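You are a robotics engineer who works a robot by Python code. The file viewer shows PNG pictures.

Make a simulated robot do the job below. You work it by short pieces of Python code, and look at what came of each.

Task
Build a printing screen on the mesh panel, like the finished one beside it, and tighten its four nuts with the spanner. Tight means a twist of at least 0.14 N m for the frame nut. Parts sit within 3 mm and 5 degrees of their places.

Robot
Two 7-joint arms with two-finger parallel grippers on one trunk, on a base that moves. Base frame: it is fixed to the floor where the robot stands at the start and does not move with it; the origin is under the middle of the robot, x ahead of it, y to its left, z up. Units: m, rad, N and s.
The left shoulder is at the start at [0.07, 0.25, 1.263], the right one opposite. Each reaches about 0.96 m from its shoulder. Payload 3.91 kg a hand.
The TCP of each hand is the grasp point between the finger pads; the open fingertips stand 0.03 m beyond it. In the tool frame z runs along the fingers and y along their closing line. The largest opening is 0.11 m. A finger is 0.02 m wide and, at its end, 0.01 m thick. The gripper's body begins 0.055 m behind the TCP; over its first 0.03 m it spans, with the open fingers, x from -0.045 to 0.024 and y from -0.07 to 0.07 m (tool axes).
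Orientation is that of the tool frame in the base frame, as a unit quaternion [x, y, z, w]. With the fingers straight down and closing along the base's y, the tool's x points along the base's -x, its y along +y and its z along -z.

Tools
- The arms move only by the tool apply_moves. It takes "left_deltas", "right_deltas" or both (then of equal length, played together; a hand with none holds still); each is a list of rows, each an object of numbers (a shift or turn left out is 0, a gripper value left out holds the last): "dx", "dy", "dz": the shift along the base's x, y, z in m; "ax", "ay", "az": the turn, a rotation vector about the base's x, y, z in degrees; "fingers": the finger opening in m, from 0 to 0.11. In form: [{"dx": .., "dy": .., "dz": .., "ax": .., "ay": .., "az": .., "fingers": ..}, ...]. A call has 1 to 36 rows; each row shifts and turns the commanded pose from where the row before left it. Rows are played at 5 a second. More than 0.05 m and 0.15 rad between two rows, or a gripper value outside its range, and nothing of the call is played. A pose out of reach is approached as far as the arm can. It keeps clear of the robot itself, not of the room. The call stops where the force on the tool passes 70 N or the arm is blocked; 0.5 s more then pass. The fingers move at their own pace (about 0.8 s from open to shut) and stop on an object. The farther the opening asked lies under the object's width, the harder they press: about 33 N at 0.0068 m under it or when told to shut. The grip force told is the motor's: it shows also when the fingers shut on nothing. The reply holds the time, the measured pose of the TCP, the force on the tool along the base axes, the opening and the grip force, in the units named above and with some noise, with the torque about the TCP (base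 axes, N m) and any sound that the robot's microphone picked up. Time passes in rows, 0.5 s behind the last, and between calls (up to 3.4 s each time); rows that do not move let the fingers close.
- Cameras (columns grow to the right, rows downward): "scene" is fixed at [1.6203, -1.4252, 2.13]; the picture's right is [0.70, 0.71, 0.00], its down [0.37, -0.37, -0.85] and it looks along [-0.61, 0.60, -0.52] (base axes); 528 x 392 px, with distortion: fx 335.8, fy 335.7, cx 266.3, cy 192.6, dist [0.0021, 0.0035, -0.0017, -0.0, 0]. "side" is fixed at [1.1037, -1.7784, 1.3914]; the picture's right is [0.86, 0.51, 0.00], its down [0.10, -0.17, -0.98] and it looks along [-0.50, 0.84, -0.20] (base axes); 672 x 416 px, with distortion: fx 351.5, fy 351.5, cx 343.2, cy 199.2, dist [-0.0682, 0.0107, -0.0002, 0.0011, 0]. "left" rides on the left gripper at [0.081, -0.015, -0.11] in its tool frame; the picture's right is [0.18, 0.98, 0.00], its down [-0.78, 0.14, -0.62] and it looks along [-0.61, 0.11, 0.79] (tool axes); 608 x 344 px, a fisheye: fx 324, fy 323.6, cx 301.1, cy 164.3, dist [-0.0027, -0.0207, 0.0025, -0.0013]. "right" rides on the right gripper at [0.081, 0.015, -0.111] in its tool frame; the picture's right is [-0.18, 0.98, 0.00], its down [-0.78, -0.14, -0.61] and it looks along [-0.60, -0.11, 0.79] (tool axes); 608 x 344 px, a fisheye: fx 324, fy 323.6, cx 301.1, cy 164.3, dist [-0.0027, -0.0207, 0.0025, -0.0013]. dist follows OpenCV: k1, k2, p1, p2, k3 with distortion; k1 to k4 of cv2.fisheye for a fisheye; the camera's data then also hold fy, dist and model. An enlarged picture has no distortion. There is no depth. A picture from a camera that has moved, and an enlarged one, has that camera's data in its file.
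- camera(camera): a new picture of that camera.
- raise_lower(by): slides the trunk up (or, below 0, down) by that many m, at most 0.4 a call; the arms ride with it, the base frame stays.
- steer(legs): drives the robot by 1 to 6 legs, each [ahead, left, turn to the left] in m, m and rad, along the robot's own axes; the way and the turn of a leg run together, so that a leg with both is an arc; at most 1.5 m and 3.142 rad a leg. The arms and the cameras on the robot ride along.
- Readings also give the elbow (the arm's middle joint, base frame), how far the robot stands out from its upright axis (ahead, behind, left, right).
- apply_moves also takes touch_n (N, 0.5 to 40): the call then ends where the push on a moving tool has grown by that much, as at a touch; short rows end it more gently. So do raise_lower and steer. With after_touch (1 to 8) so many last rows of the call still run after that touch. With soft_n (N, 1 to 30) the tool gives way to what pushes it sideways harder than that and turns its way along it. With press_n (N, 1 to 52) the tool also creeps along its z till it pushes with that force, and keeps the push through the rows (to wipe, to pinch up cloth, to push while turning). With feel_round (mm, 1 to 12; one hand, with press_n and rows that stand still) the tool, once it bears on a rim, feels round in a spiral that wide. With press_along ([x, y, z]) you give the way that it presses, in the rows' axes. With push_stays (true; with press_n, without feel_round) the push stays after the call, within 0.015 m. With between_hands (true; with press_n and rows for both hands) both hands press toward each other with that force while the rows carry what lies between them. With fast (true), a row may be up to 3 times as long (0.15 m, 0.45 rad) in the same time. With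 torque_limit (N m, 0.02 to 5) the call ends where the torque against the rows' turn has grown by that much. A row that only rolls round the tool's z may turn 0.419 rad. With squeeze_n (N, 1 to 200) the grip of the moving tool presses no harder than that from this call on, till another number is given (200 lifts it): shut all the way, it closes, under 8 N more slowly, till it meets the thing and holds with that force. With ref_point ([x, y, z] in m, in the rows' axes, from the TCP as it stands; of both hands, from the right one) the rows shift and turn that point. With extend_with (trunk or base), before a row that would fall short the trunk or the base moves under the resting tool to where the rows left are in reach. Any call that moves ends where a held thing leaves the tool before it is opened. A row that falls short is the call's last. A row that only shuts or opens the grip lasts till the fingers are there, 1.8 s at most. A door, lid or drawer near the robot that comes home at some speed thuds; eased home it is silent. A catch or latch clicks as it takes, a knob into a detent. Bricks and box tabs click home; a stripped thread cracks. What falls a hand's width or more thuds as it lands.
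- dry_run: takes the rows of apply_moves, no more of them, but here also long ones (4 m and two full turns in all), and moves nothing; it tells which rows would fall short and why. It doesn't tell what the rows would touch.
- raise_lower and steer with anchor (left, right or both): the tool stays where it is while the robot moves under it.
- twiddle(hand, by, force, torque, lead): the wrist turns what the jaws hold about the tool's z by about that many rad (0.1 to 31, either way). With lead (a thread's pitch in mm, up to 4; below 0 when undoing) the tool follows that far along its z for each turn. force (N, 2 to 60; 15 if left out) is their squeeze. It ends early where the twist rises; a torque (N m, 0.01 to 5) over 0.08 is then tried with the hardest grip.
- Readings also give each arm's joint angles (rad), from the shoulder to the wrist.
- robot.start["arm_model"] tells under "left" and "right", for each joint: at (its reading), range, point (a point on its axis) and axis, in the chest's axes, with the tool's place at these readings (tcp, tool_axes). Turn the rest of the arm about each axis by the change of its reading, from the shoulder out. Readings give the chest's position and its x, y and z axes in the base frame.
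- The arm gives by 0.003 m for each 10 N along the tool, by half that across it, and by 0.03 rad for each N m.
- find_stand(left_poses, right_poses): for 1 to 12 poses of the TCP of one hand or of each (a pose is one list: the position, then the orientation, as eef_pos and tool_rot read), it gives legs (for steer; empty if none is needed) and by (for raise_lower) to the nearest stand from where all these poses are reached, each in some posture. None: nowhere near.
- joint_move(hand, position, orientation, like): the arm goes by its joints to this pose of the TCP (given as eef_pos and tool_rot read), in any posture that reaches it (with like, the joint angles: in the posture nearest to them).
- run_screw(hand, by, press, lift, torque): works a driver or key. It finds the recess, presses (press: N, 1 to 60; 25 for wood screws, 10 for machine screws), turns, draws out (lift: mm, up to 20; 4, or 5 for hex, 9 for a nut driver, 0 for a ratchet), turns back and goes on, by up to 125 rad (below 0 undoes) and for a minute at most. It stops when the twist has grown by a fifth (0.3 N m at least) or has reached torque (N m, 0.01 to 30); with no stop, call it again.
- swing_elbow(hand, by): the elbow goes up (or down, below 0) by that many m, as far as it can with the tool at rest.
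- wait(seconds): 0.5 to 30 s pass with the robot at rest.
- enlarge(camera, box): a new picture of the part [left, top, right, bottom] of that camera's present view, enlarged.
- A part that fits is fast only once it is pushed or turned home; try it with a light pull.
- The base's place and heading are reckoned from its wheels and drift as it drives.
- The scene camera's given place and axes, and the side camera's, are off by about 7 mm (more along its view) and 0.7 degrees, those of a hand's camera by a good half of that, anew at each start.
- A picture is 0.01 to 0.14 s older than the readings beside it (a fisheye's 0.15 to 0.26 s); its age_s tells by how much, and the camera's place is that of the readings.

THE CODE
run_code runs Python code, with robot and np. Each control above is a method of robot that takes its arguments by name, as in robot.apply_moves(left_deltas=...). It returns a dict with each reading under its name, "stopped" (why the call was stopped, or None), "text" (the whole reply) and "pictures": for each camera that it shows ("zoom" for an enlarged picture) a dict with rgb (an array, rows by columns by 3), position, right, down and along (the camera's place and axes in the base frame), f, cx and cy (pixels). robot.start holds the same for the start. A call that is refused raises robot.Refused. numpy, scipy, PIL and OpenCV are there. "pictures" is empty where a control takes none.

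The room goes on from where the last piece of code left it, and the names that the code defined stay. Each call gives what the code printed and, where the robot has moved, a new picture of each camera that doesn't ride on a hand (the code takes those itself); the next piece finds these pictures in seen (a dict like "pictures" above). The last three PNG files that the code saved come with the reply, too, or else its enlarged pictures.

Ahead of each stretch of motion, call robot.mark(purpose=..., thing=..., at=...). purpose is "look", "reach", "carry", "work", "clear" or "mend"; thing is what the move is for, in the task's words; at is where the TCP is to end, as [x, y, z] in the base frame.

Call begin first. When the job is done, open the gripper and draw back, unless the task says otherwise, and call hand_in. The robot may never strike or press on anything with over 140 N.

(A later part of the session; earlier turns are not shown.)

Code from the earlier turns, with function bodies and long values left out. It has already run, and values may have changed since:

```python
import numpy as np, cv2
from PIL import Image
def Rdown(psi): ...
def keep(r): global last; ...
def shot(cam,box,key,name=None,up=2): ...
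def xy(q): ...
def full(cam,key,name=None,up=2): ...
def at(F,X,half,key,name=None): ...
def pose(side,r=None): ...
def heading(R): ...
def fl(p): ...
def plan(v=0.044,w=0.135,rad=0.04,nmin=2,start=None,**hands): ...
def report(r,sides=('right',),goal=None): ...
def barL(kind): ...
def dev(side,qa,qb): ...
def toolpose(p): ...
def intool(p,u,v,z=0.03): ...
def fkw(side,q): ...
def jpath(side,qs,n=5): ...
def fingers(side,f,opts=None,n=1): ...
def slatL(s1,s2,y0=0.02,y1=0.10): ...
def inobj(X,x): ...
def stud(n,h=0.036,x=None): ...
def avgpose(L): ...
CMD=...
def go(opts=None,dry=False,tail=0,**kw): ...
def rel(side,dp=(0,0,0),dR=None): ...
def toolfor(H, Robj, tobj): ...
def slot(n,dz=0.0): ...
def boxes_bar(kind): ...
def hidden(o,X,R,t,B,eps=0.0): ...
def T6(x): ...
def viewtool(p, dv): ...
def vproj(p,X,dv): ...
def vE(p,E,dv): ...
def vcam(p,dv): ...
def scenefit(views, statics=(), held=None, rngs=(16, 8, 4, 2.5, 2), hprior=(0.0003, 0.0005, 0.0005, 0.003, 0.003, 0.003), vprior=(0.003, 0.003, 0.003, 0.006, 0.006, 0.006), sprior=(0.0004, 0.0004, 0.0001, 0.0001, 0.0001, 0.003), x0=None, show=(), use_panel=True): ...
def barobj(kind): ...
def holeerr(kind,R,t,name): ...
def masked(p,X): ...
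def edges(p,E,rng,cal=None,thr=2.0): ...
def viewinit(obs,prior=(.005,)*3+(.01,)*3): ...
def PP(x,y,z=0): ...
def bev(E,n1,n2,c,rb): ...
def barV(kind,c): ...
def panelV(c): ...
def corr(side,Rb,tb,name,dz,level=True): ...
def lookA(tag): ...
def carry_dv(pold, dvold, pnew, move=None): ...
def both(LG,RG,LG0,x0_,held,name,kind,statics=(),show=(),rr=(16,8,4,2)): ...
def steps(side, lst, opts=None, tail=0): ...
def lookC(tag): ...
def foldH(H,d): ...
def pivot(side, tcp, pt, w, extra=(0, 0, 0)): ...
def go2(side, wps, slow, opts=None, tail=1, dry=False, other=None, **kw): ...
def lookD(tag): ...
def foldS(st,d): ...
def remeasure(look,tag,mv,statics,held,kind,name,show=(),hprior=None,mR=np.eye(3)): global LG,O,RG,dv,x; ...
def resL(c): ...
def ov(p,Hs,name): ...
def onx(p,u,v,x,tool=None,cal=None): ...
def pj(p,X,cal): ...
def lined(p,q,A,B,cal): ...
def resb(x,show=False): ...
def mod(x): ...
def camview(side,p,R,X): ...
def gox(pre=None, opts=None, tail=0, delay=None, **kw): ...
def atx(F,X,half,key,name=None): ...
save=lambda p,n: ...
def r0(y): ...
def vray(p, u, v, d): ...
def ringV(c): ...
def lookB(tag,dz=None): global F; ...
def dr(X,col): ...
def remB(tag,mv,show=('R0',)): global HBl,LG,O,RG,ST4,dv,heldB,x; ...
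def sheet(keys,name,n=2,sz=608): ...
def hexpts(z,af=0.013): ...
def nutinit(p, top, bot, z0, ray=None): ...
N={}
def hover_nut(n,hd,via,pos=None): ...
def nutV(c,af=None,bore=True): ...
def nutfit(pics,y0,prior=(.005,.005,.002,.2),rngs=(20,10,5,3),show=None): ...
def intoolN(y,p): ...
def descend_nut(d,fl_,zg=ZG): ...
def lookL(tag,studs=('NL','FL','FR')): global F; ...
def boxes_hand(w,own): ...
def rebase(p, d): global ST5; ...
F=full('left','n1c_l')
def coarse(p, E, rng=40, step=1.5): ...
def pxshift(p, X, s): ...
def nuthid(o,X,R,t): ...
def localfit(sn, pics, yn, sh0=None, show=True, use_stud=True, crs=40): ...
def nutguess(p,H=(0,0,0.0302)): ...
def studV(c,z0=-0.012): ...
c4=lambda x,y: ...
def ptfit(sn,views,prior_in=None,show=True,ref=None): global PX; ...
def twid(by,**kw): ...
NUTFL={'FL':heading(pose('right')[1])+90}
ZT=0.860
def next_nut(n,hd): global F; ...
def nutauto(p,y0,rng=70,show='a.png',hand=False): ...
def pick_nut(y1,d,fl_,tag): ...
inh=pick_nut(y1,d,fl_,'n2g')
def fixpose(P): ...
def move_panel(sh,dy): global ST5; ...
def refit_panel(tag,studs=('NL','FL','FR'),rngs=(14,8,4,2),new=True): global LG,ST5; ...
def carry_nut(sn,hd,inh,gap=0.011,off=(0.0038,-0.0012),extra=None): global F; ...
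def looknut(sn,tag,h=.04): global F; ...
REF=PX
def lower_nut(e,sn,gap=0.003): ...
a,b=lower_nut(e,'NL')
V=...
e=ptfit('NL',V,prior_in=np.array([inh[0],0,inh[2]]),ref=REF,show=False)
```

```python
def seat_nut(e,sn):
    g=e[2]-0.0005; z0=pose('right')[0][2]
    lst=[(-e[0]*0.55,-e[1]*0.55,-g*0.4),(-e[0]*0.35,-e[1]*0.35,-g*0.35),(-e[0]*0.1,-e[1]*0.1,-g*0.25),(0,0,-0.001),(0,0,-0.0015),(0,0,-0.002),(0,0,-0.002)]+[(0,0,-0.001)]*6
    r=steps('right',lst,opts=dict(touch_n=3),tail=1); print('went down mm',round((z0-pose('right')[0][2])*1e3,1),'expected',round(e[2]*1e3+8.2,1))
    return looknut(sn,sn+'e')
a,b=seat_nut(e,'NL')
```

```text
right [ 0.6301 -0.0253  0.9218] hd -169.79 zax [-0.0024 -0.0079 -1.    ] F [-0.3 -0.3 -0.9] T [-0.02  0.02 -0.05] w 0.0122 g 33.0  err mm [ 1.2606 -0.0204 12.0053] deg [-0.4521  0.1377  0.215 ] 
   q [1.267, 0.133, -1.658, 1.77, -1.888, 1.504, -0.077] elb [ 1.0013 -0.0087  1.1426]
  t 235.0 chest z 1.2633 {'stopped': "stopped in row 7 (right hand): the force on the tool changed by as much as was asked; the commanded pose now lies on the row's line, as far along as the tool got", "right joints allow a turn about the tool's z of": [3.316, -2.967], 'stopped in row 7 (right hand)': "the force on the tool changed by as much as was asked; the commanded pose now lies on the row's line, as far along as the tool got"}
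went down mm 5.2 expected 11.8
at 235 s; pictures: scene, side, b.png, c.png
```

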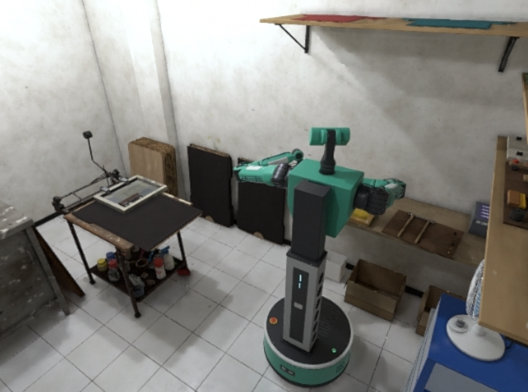

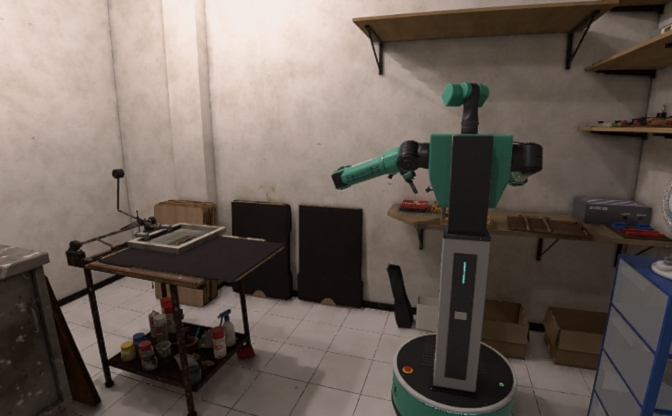

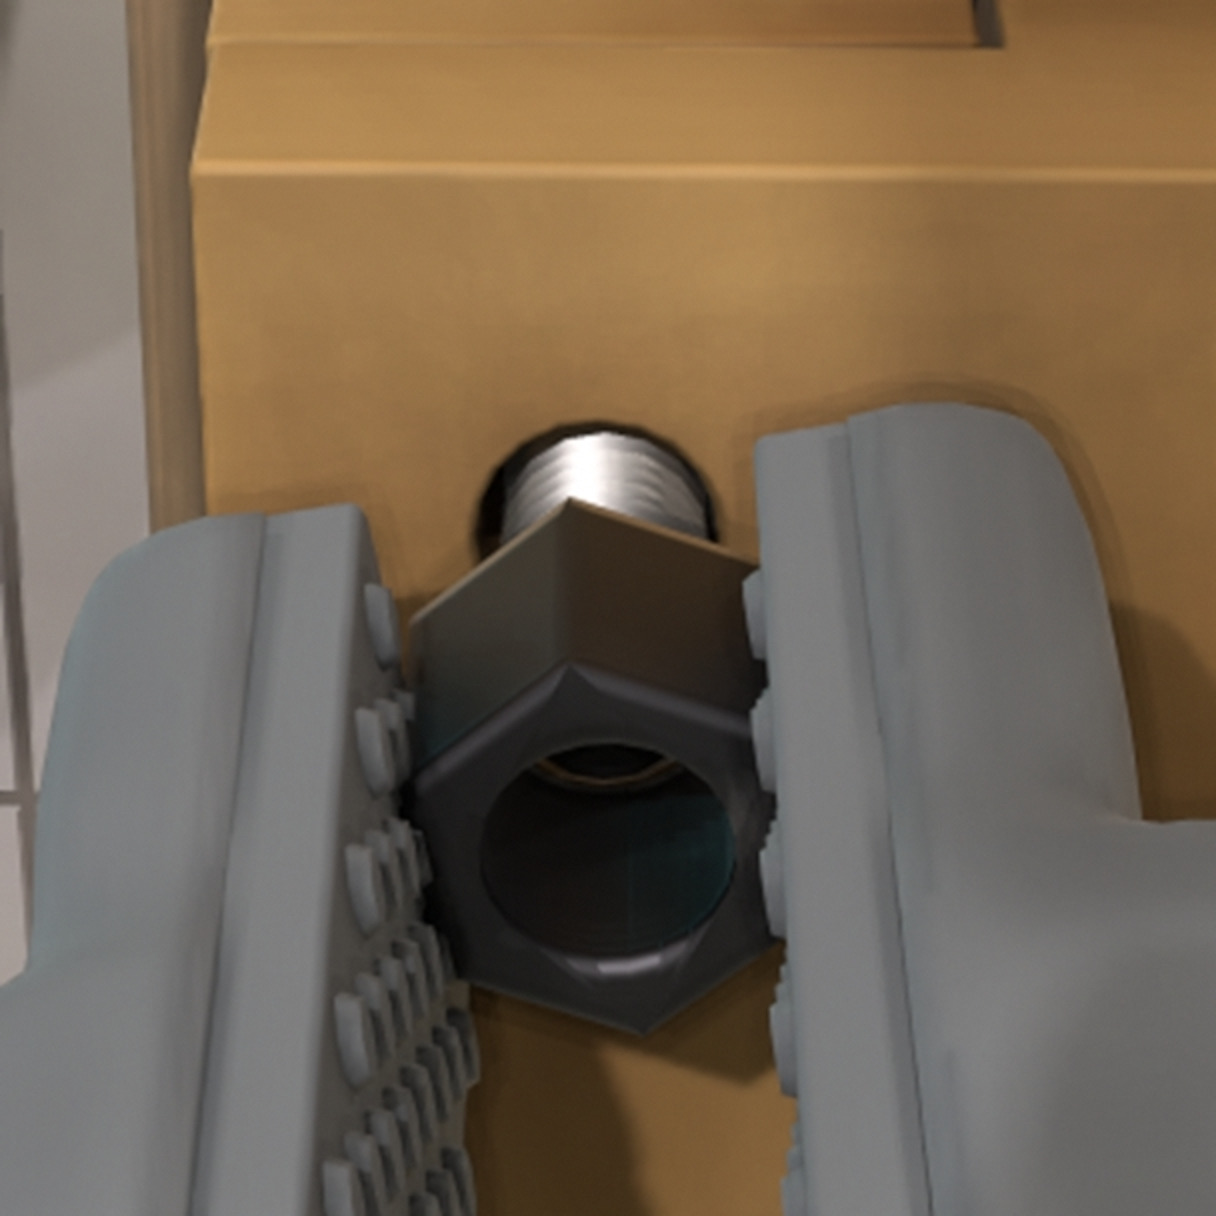

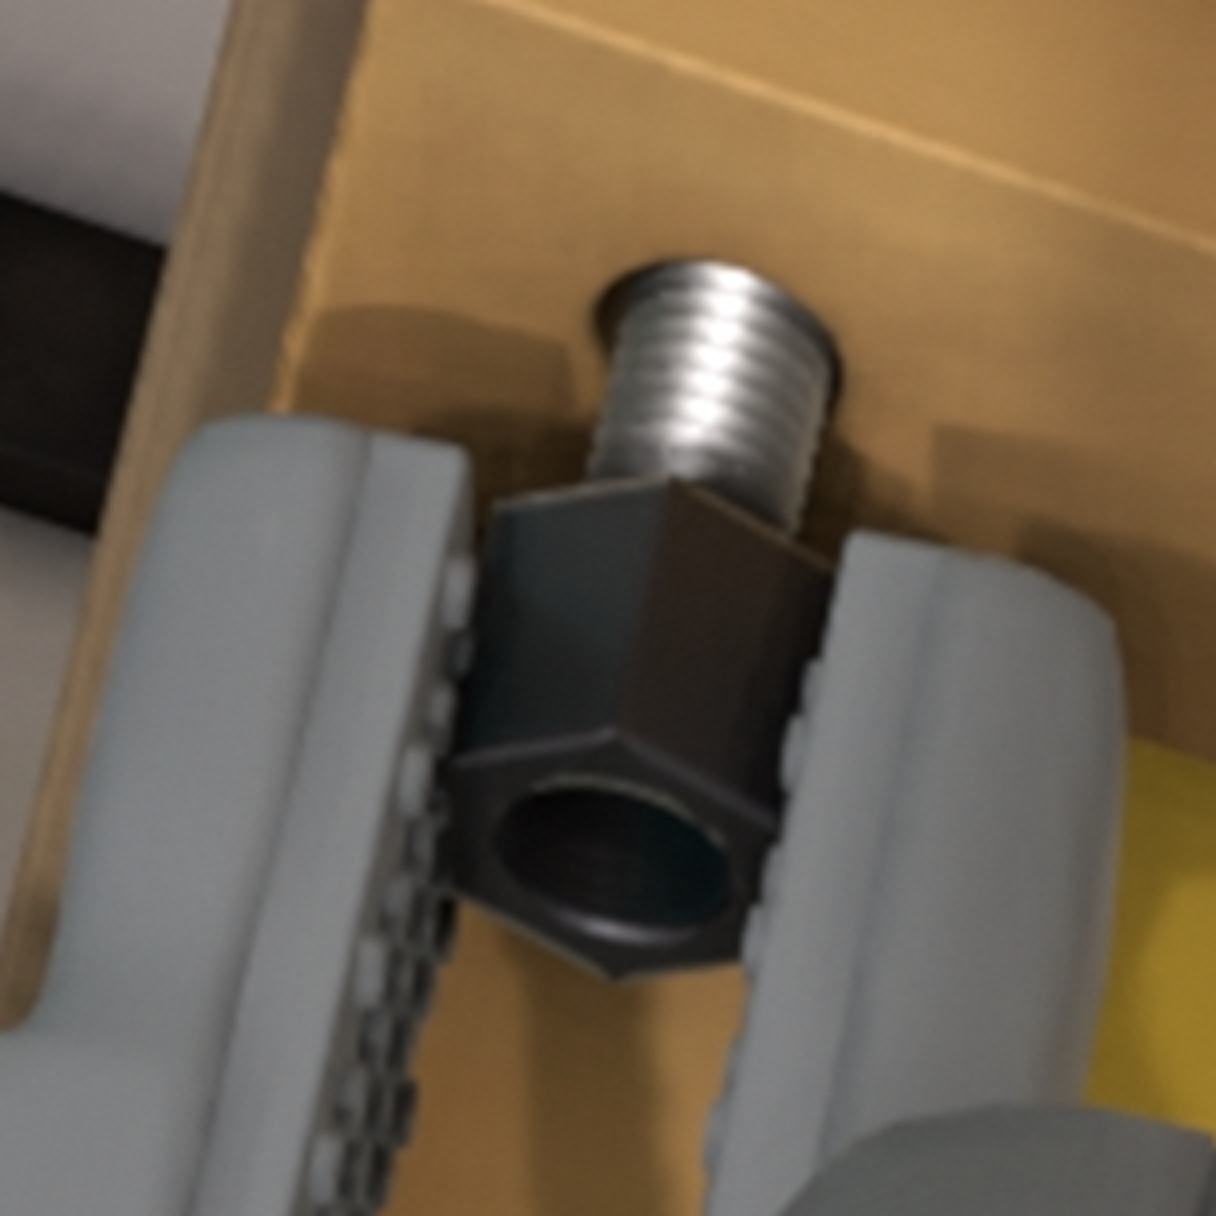

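```python
V=[(a,dict(r1=(601,418),r2=(192,168),bn=(570,498),tn=(573,664),tf=(644,1033),bore=(609.5,849.5))),(b,dict(r3=c4(591,312),bn=c4(676,475),tn=c4(616,735),bore=c4(615,853),tf=c4(619,980)))]
e=ptfit('NL',V,prior_in=np.array([inh[0],0,inh[2]]),ref=REF,show=True)
```

```text
nut bottom from stud top mm [-0.51  0.13 -0.96] sd [0.21 0.06 0.36] in hand [-1.48 -0.1  31.44] shifts [ 0.2 -1.1  2.3  1.4  0.3  0. ] max res 2.1
at 235 s; pictures: z1.png
```

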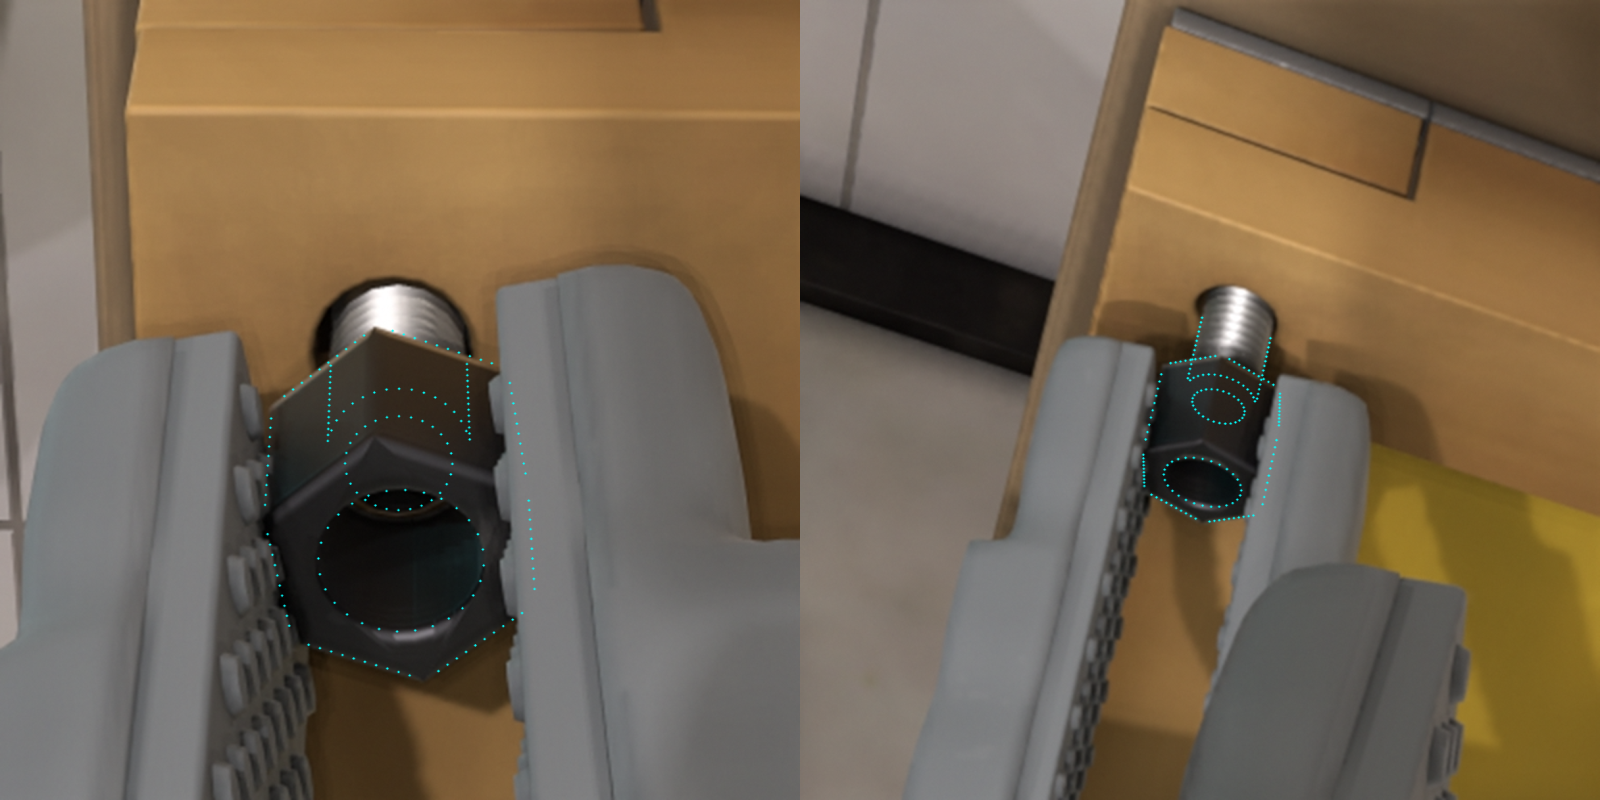

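```python
z0=pose('right')[0][2]
r=steps('right',[(0.0003,-0.0001,-0.0005),(0.0001,0,-0.001),(0,0,-0.0015),(0,0,-0.002)]+[(0,0,-0.001)]*6,opts=dict(touch_n=5),tail=1); print((z0-pose('right')[0][2])*1e3)
a,b=looknut('NL','NLf')
```

```text
right [ 0.6314 -0.026   0.9143] hd -169.79 zax [-0.0022 -0.0039 -1.    ] F [ 0.3 -0.3 -0.1] T [ 0.03 -0.01  0.02] w 0.0122 g 33.1  err mm [ 0.8654 -0.5699  3.5   ] deg [ 0.229  -0.0112 -0.0002] 
   q [1.258, 0.134, -1.669, 1.763, -1.901, 1.494, -0.08] elb [ 1.0011 -0.0117  1.139 ]
  t 237.5 chest z 1.2633 {'stopped': "stopped in row 10 (right hand): the force on the tool changed by as much as was asked; the commanded pose now lies on the row's line, as far along as the tool got", "right joints allow a turn about the tool's z of": [3.316, -2.967], 'stopped in row 10 (right hand)': "the force on the tool changed by as much as was asked; the commanded pose now lies on the row's line, as far along as the tool got"}
7.499999999999951
at 237 s; pictures: scene, side, b.png, c.png
```

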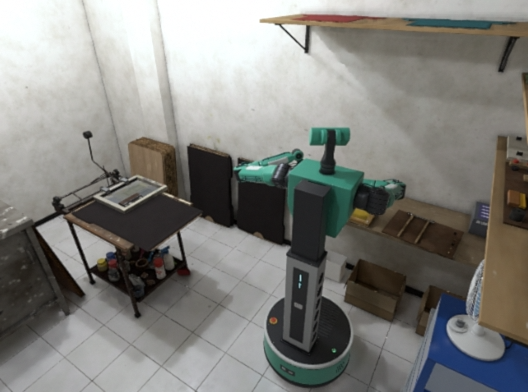

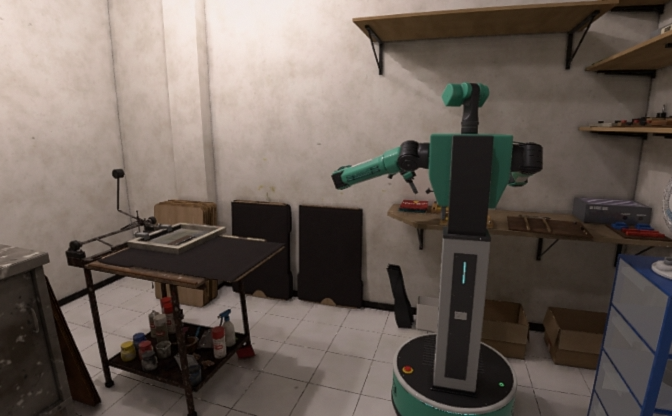

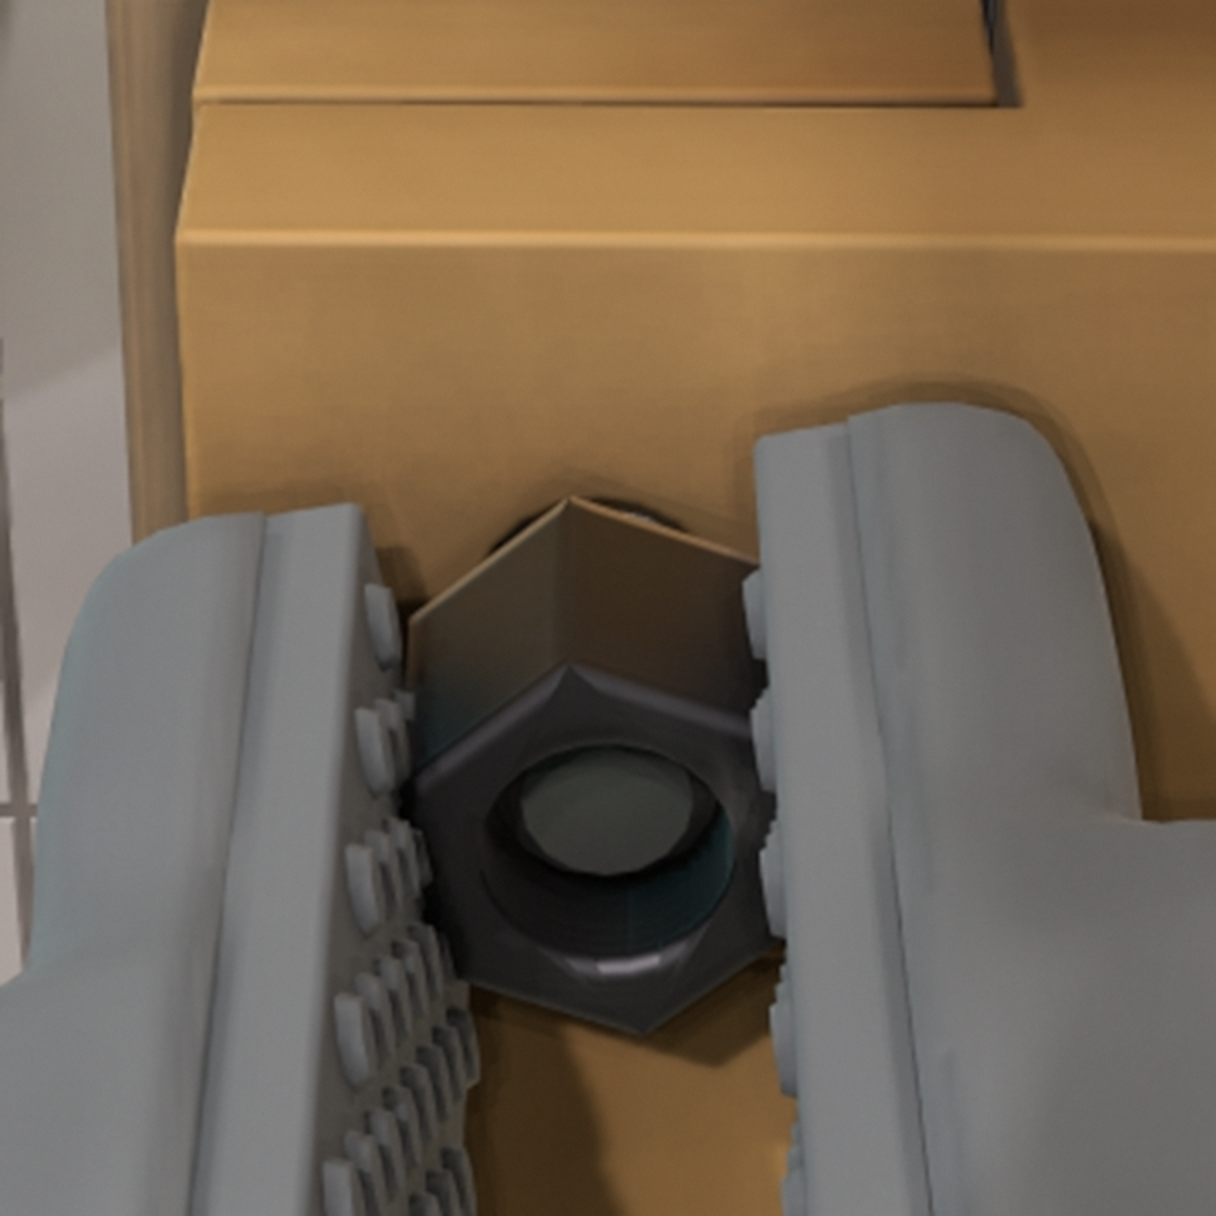

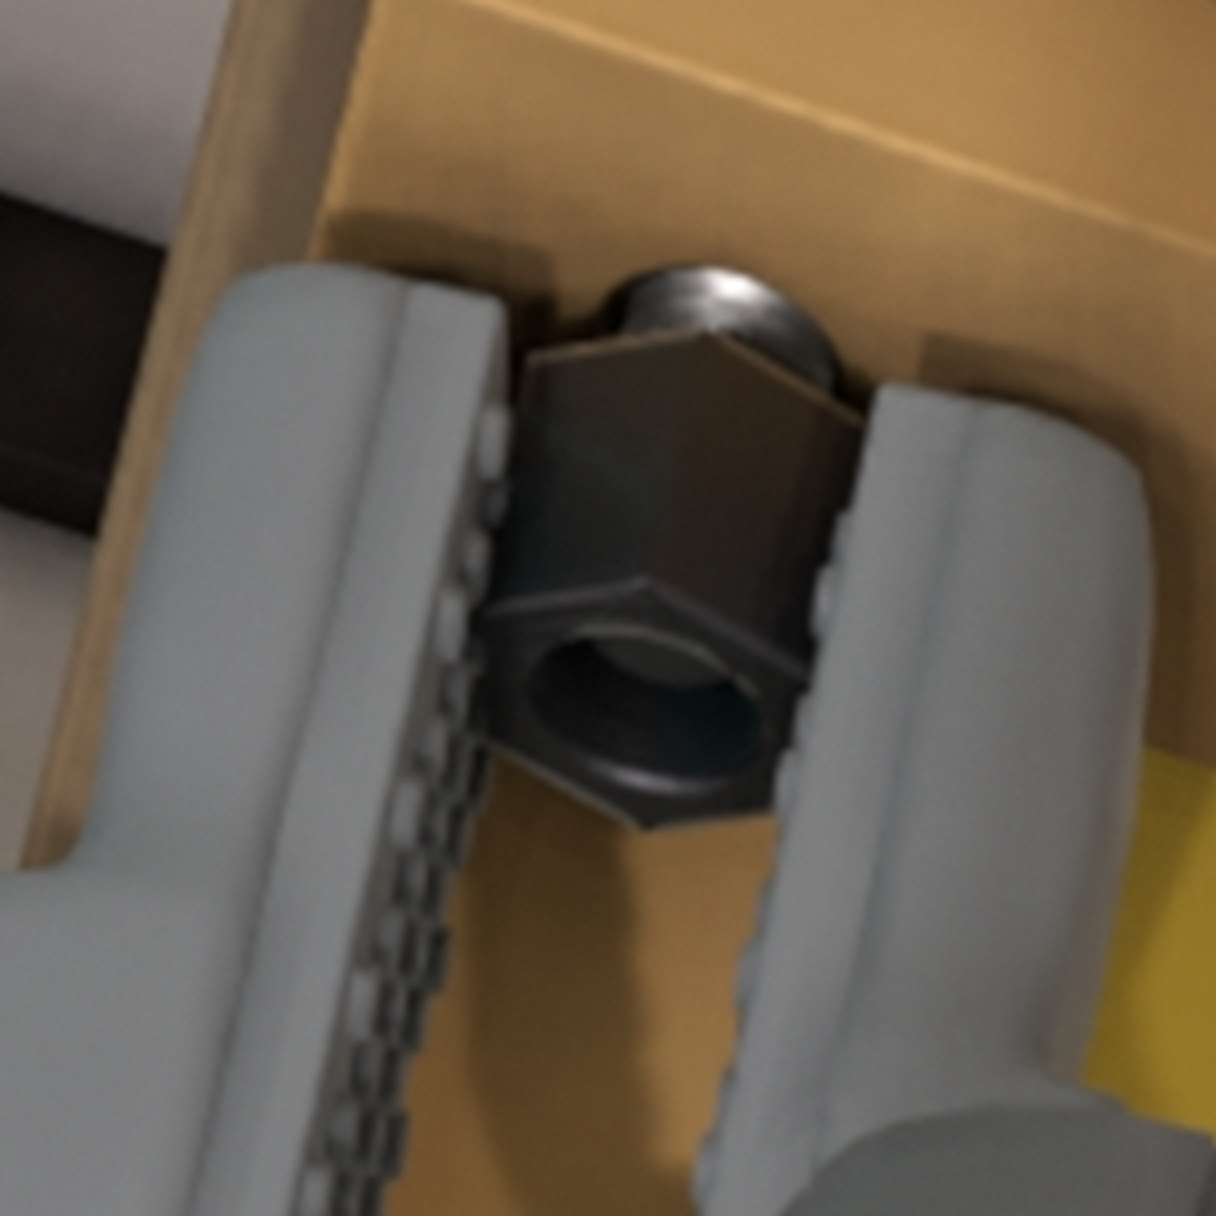

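```python
def spin(sn):
    robot.mark(purpose='work',thing='nut, spun down its stud',at=fl(pose('right')[0]-[0,0,0.0048]))
    r=twid(28,force=12,torque=0.05,lead=1.25); NUTFL[sn]=heading(pose('right')[1])+90
    return looknut(sn,sn+'t')
a,b=spin('NL')
```

```text
right [ 0.6351 -0.025   0.9114] hd 19.0 zax [ 0.  0. -1.] F [-0.3 -0.4  0.7] T [-0.02 -0.01  0.01] w 0.0206 g 0.0  
   q [0.948, 0.124, -1.353, 1.77, -2.169, 1.789, 2.759] elb [ 0.9982 -0.0608  1.0339]
  t 301.9 chest z 1.2631 {'stopped': None, 'left_mean force': [-0.02, 0.07, -0.11], 'right_mean force': [0.01, -0.23, 0.18], 'fingers rolled': 21.817, 'strokes': 8}
at 302 s; pictures: scene, side, b.png, c.png
```

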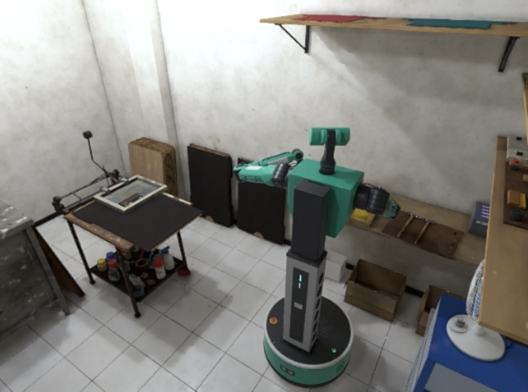

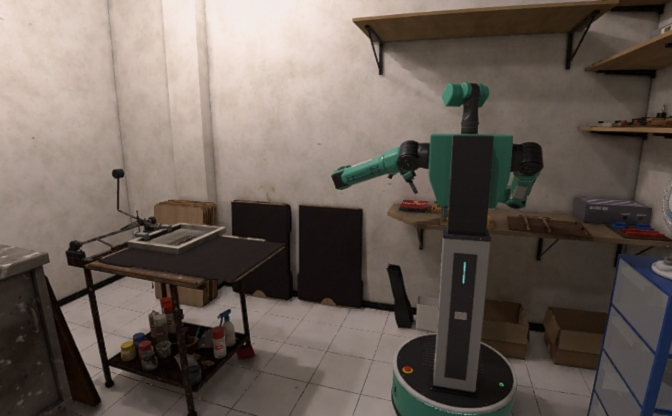

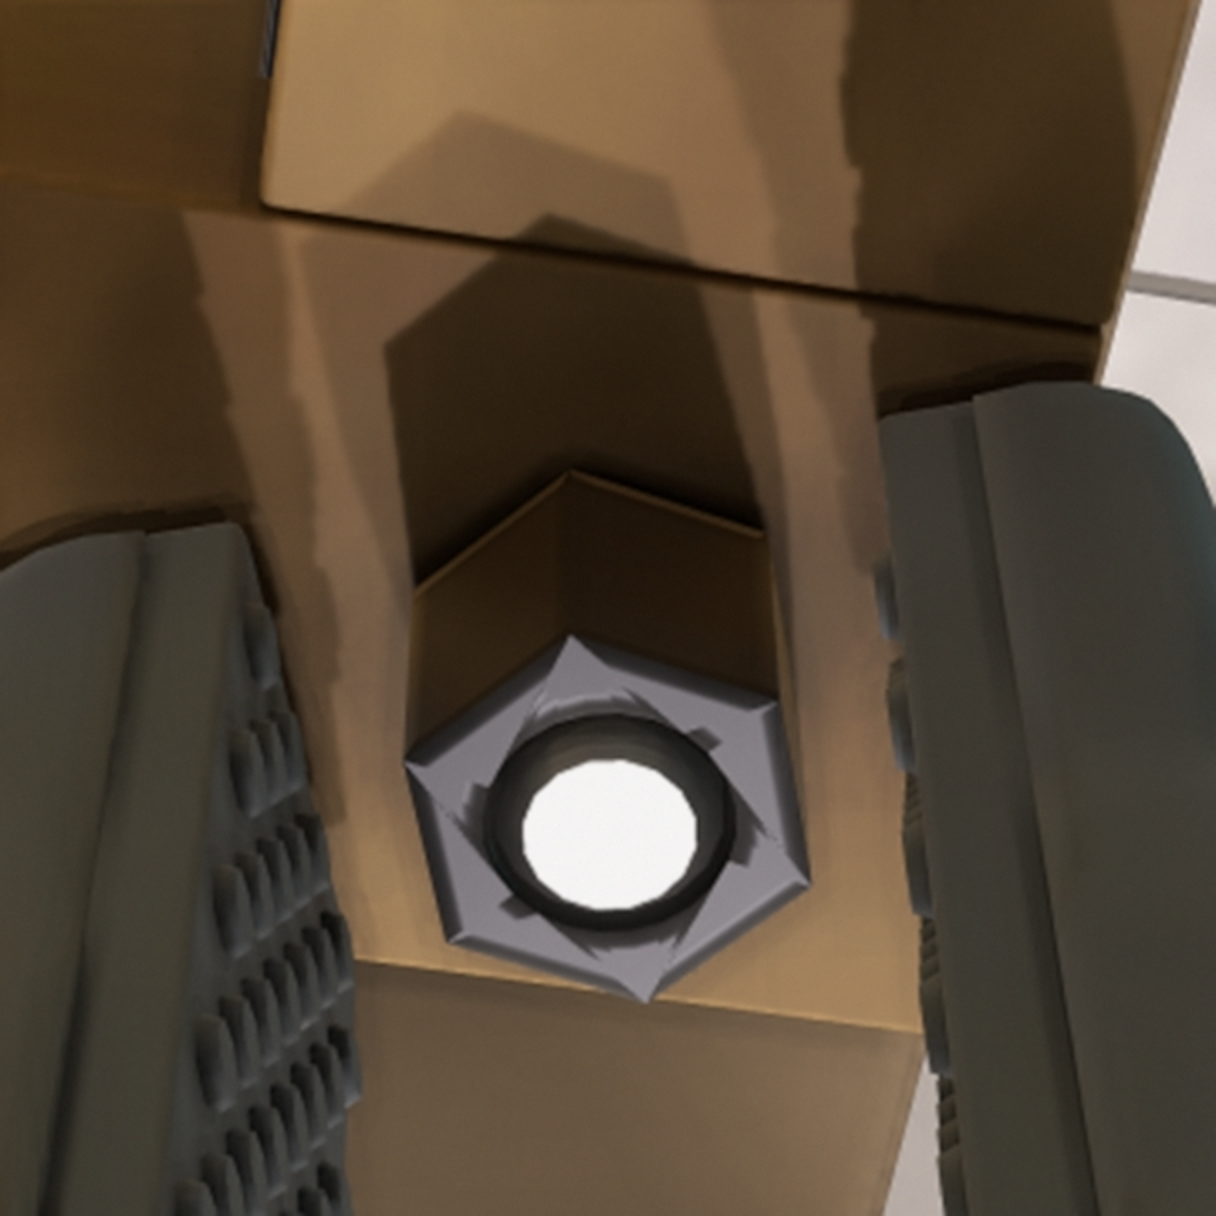

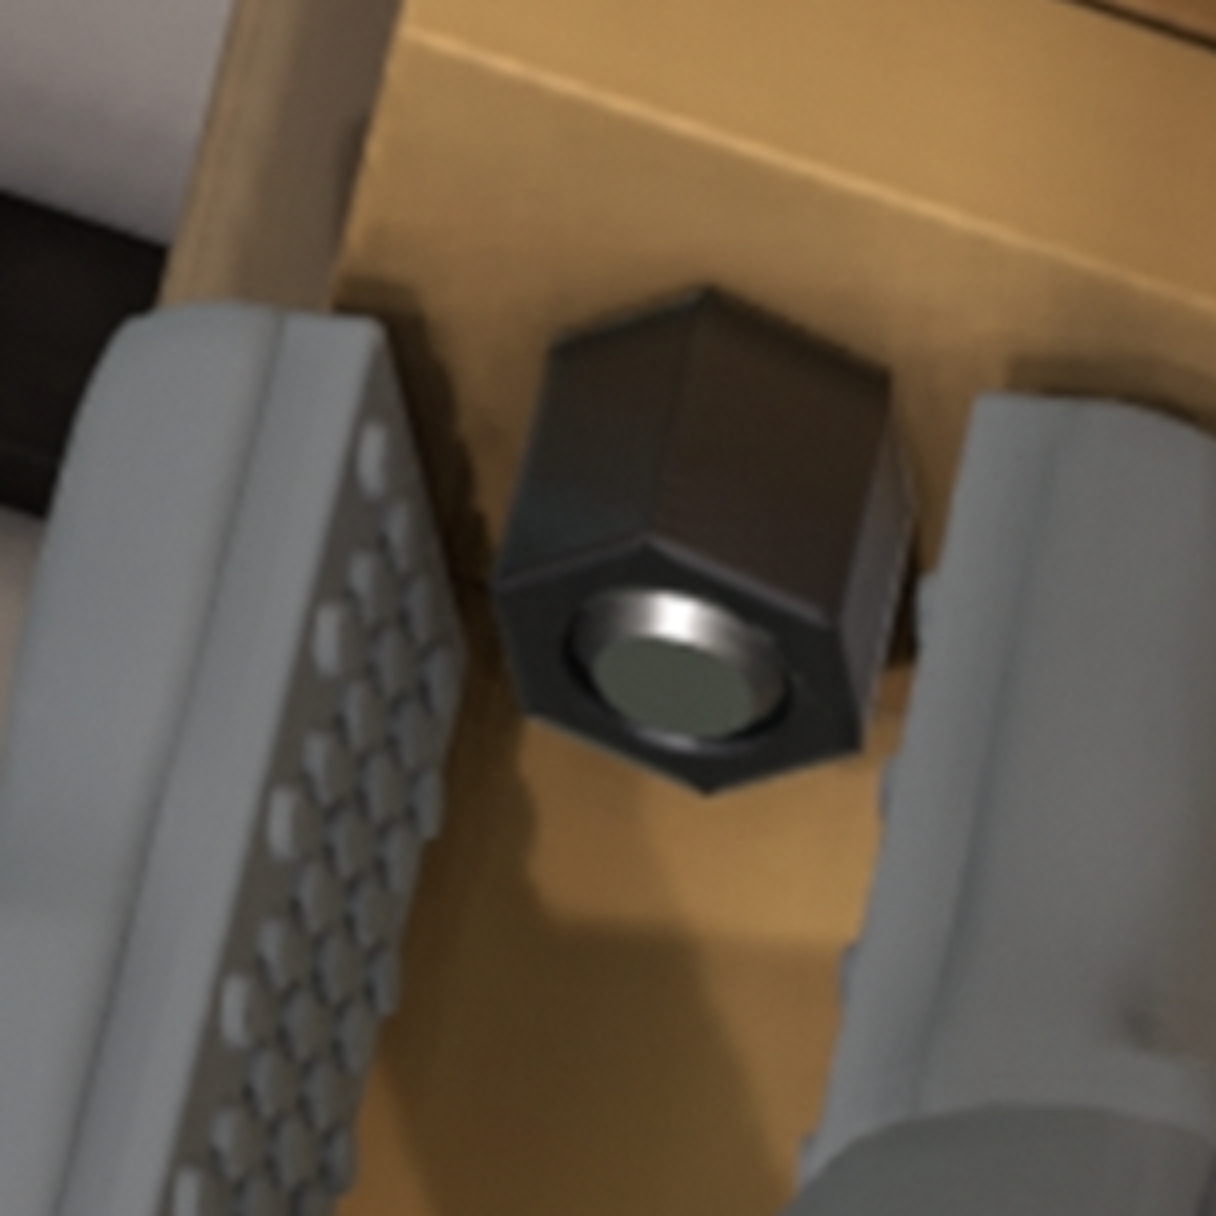

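```python
r=twid(5,force=12,torque=0.05,lead=1.25); NUTFL['NL']=heading(pose('right')[1])+90
a,b=looknut('NL','NLu')
```

```text
right [ 0.635  -0.0248  0.9119] hd 148.46 zax [ 0.0042  0.0047 -1.    ] F [0.1 0.5 0. ] T [0.   0.01 0.01] w 0.0216 g 0.0  
   q [1.229, 0.143, -1.642, 1.772, -1.936, 1.525, 0.639] elb [ 1.0029 -0.014   1.1288]
  t 322.1 chest z 1.2631 {'stopped': 'the twist at the wrist rose to the torque asked for', 'left_mean force': [-0.02, -0.12, -0.06], 'right_mean force': [0.13, -0.07, -0.16], 'fingers rolled': 1.92, 'strokes': 3}
at 322 s; pictures: scene, side, b.png, c.png
```

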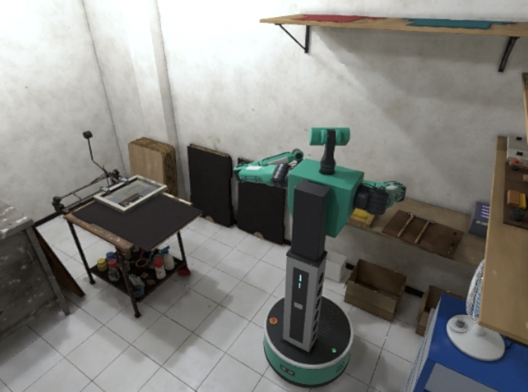

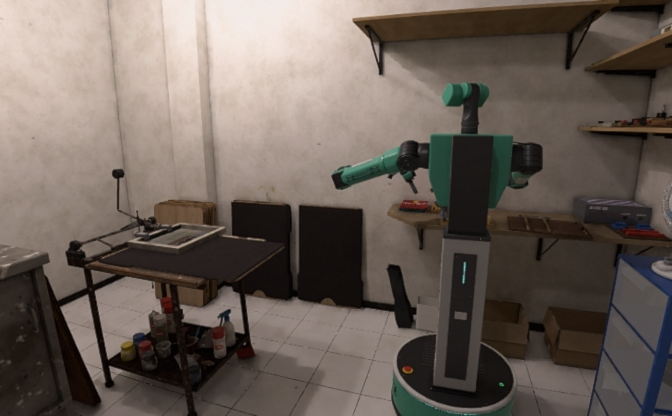

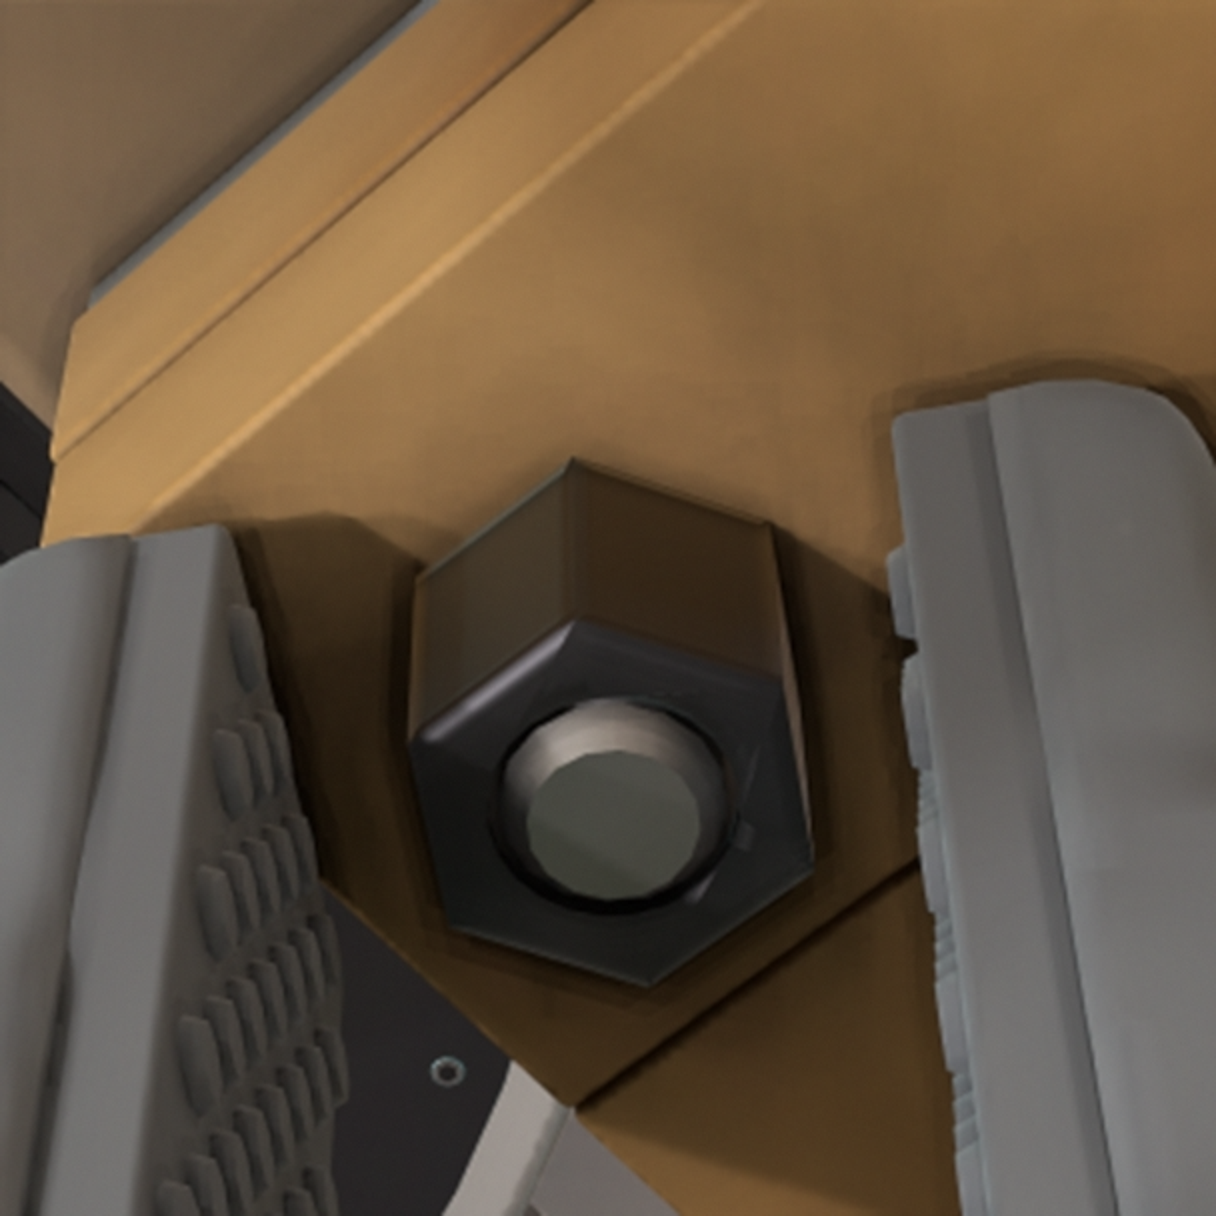

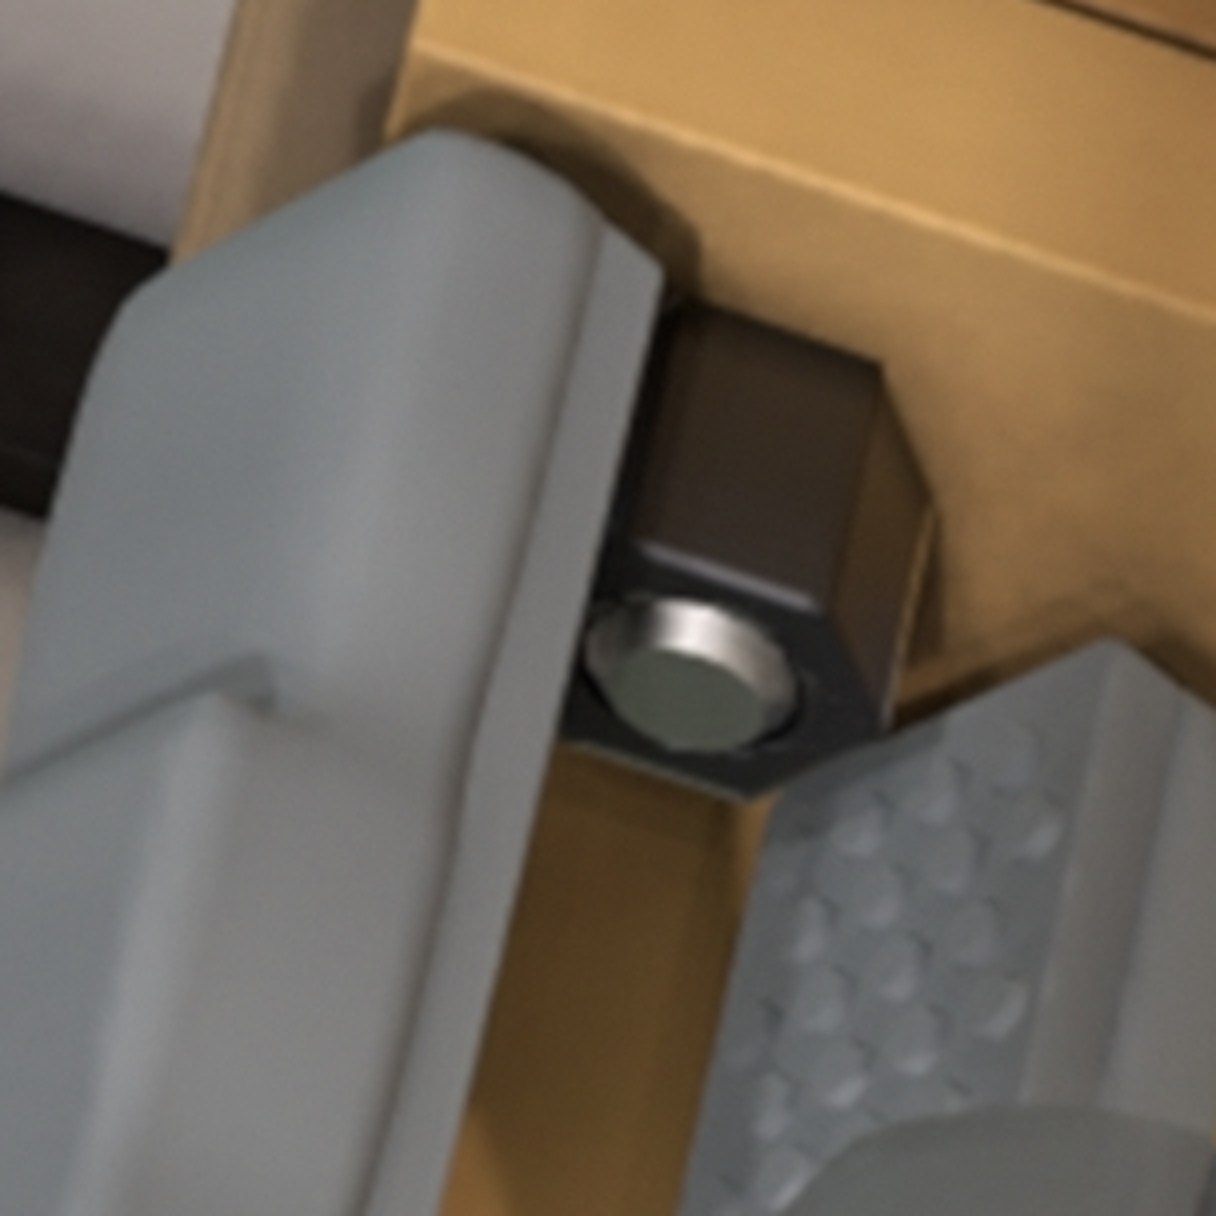

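```python
p=next_nut(3,143.2); y1,d,fl_=nutauto(p,[*N[3][:2],ZT,N[3][2]])
p4=atx(F,[*N[4][:2],ZT+0.006],60,'n3h_4','b.png')
refit_panel('N2')
```

```text
right [1.3648 0.0354 0.9134] hd 143.22 zax [-0.0099  0.0026 -0.9999] F [ 0.3 -0.6 -0.8] T [ 0.02  0.03 -0.03] w 0.0265 g 0.1  err mm [-2.1885 -0.6727 -0.8   ] deg [0.1512 0.5646 0.0212] 
   q [1.192, 1.428, -1.553, 1.463, -1.578, 1.204, -0.883] elb [ 1.3612 -0.3164  1.2355]
  t 328.0 chest z 1.2645 {'stopped': None, 'left_mean force': [0.02, 0.09, 0.21], 'right_mean force': [-0.06, 0.05, 0.03], "right joints allow a turn about the tool's z of": [3.84, -2.094]}
fit [1.3648 0.0352 0.86   0.9285] n [103] med 0.187
nut bottom in tool mm [ 0.46 -0.32 53.46]  work offset [ -1.     0.06 -53.45] flats off deg -0.14
left view mm/mrad [-4.01 -1.14  0.11 -0.09  0.07 -2.4 ] n 915 med px 0.17 <1px 0.98
  obj d [-0.06  0.02 -0.01 -0.   -0.   -0.77] sd [0.19 0.11 0.1  0.1  0.1  1.09]
  obj d [ 0.05  0.23 -0.02  0.   -0.01 -1.46] sd [0.13 0.15 0.09 0.1  0.1  0.97]
  obj d [-0.06  0.14 -0.02 -0.01 -0.    0.23] sd [0.12 0.21 0.08 0.1  0.1  1.79]
  obj d [ 0.22  0.06  0.07  0.   -0.03 -0.39] sd [0.18 0.1  0.08 0.1  0.1  0.66]
panel [ 0.7603  0.0706  0.8526 -0.0003] [array([ 0.6353, -0.0244]), array([ 0.8853, -0.0244]), array([0.6354, 0.1656]), array([0.8854, 0.1656])]
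at 328 s; pictures: scene, side, a.png, b.png, z1.png
```

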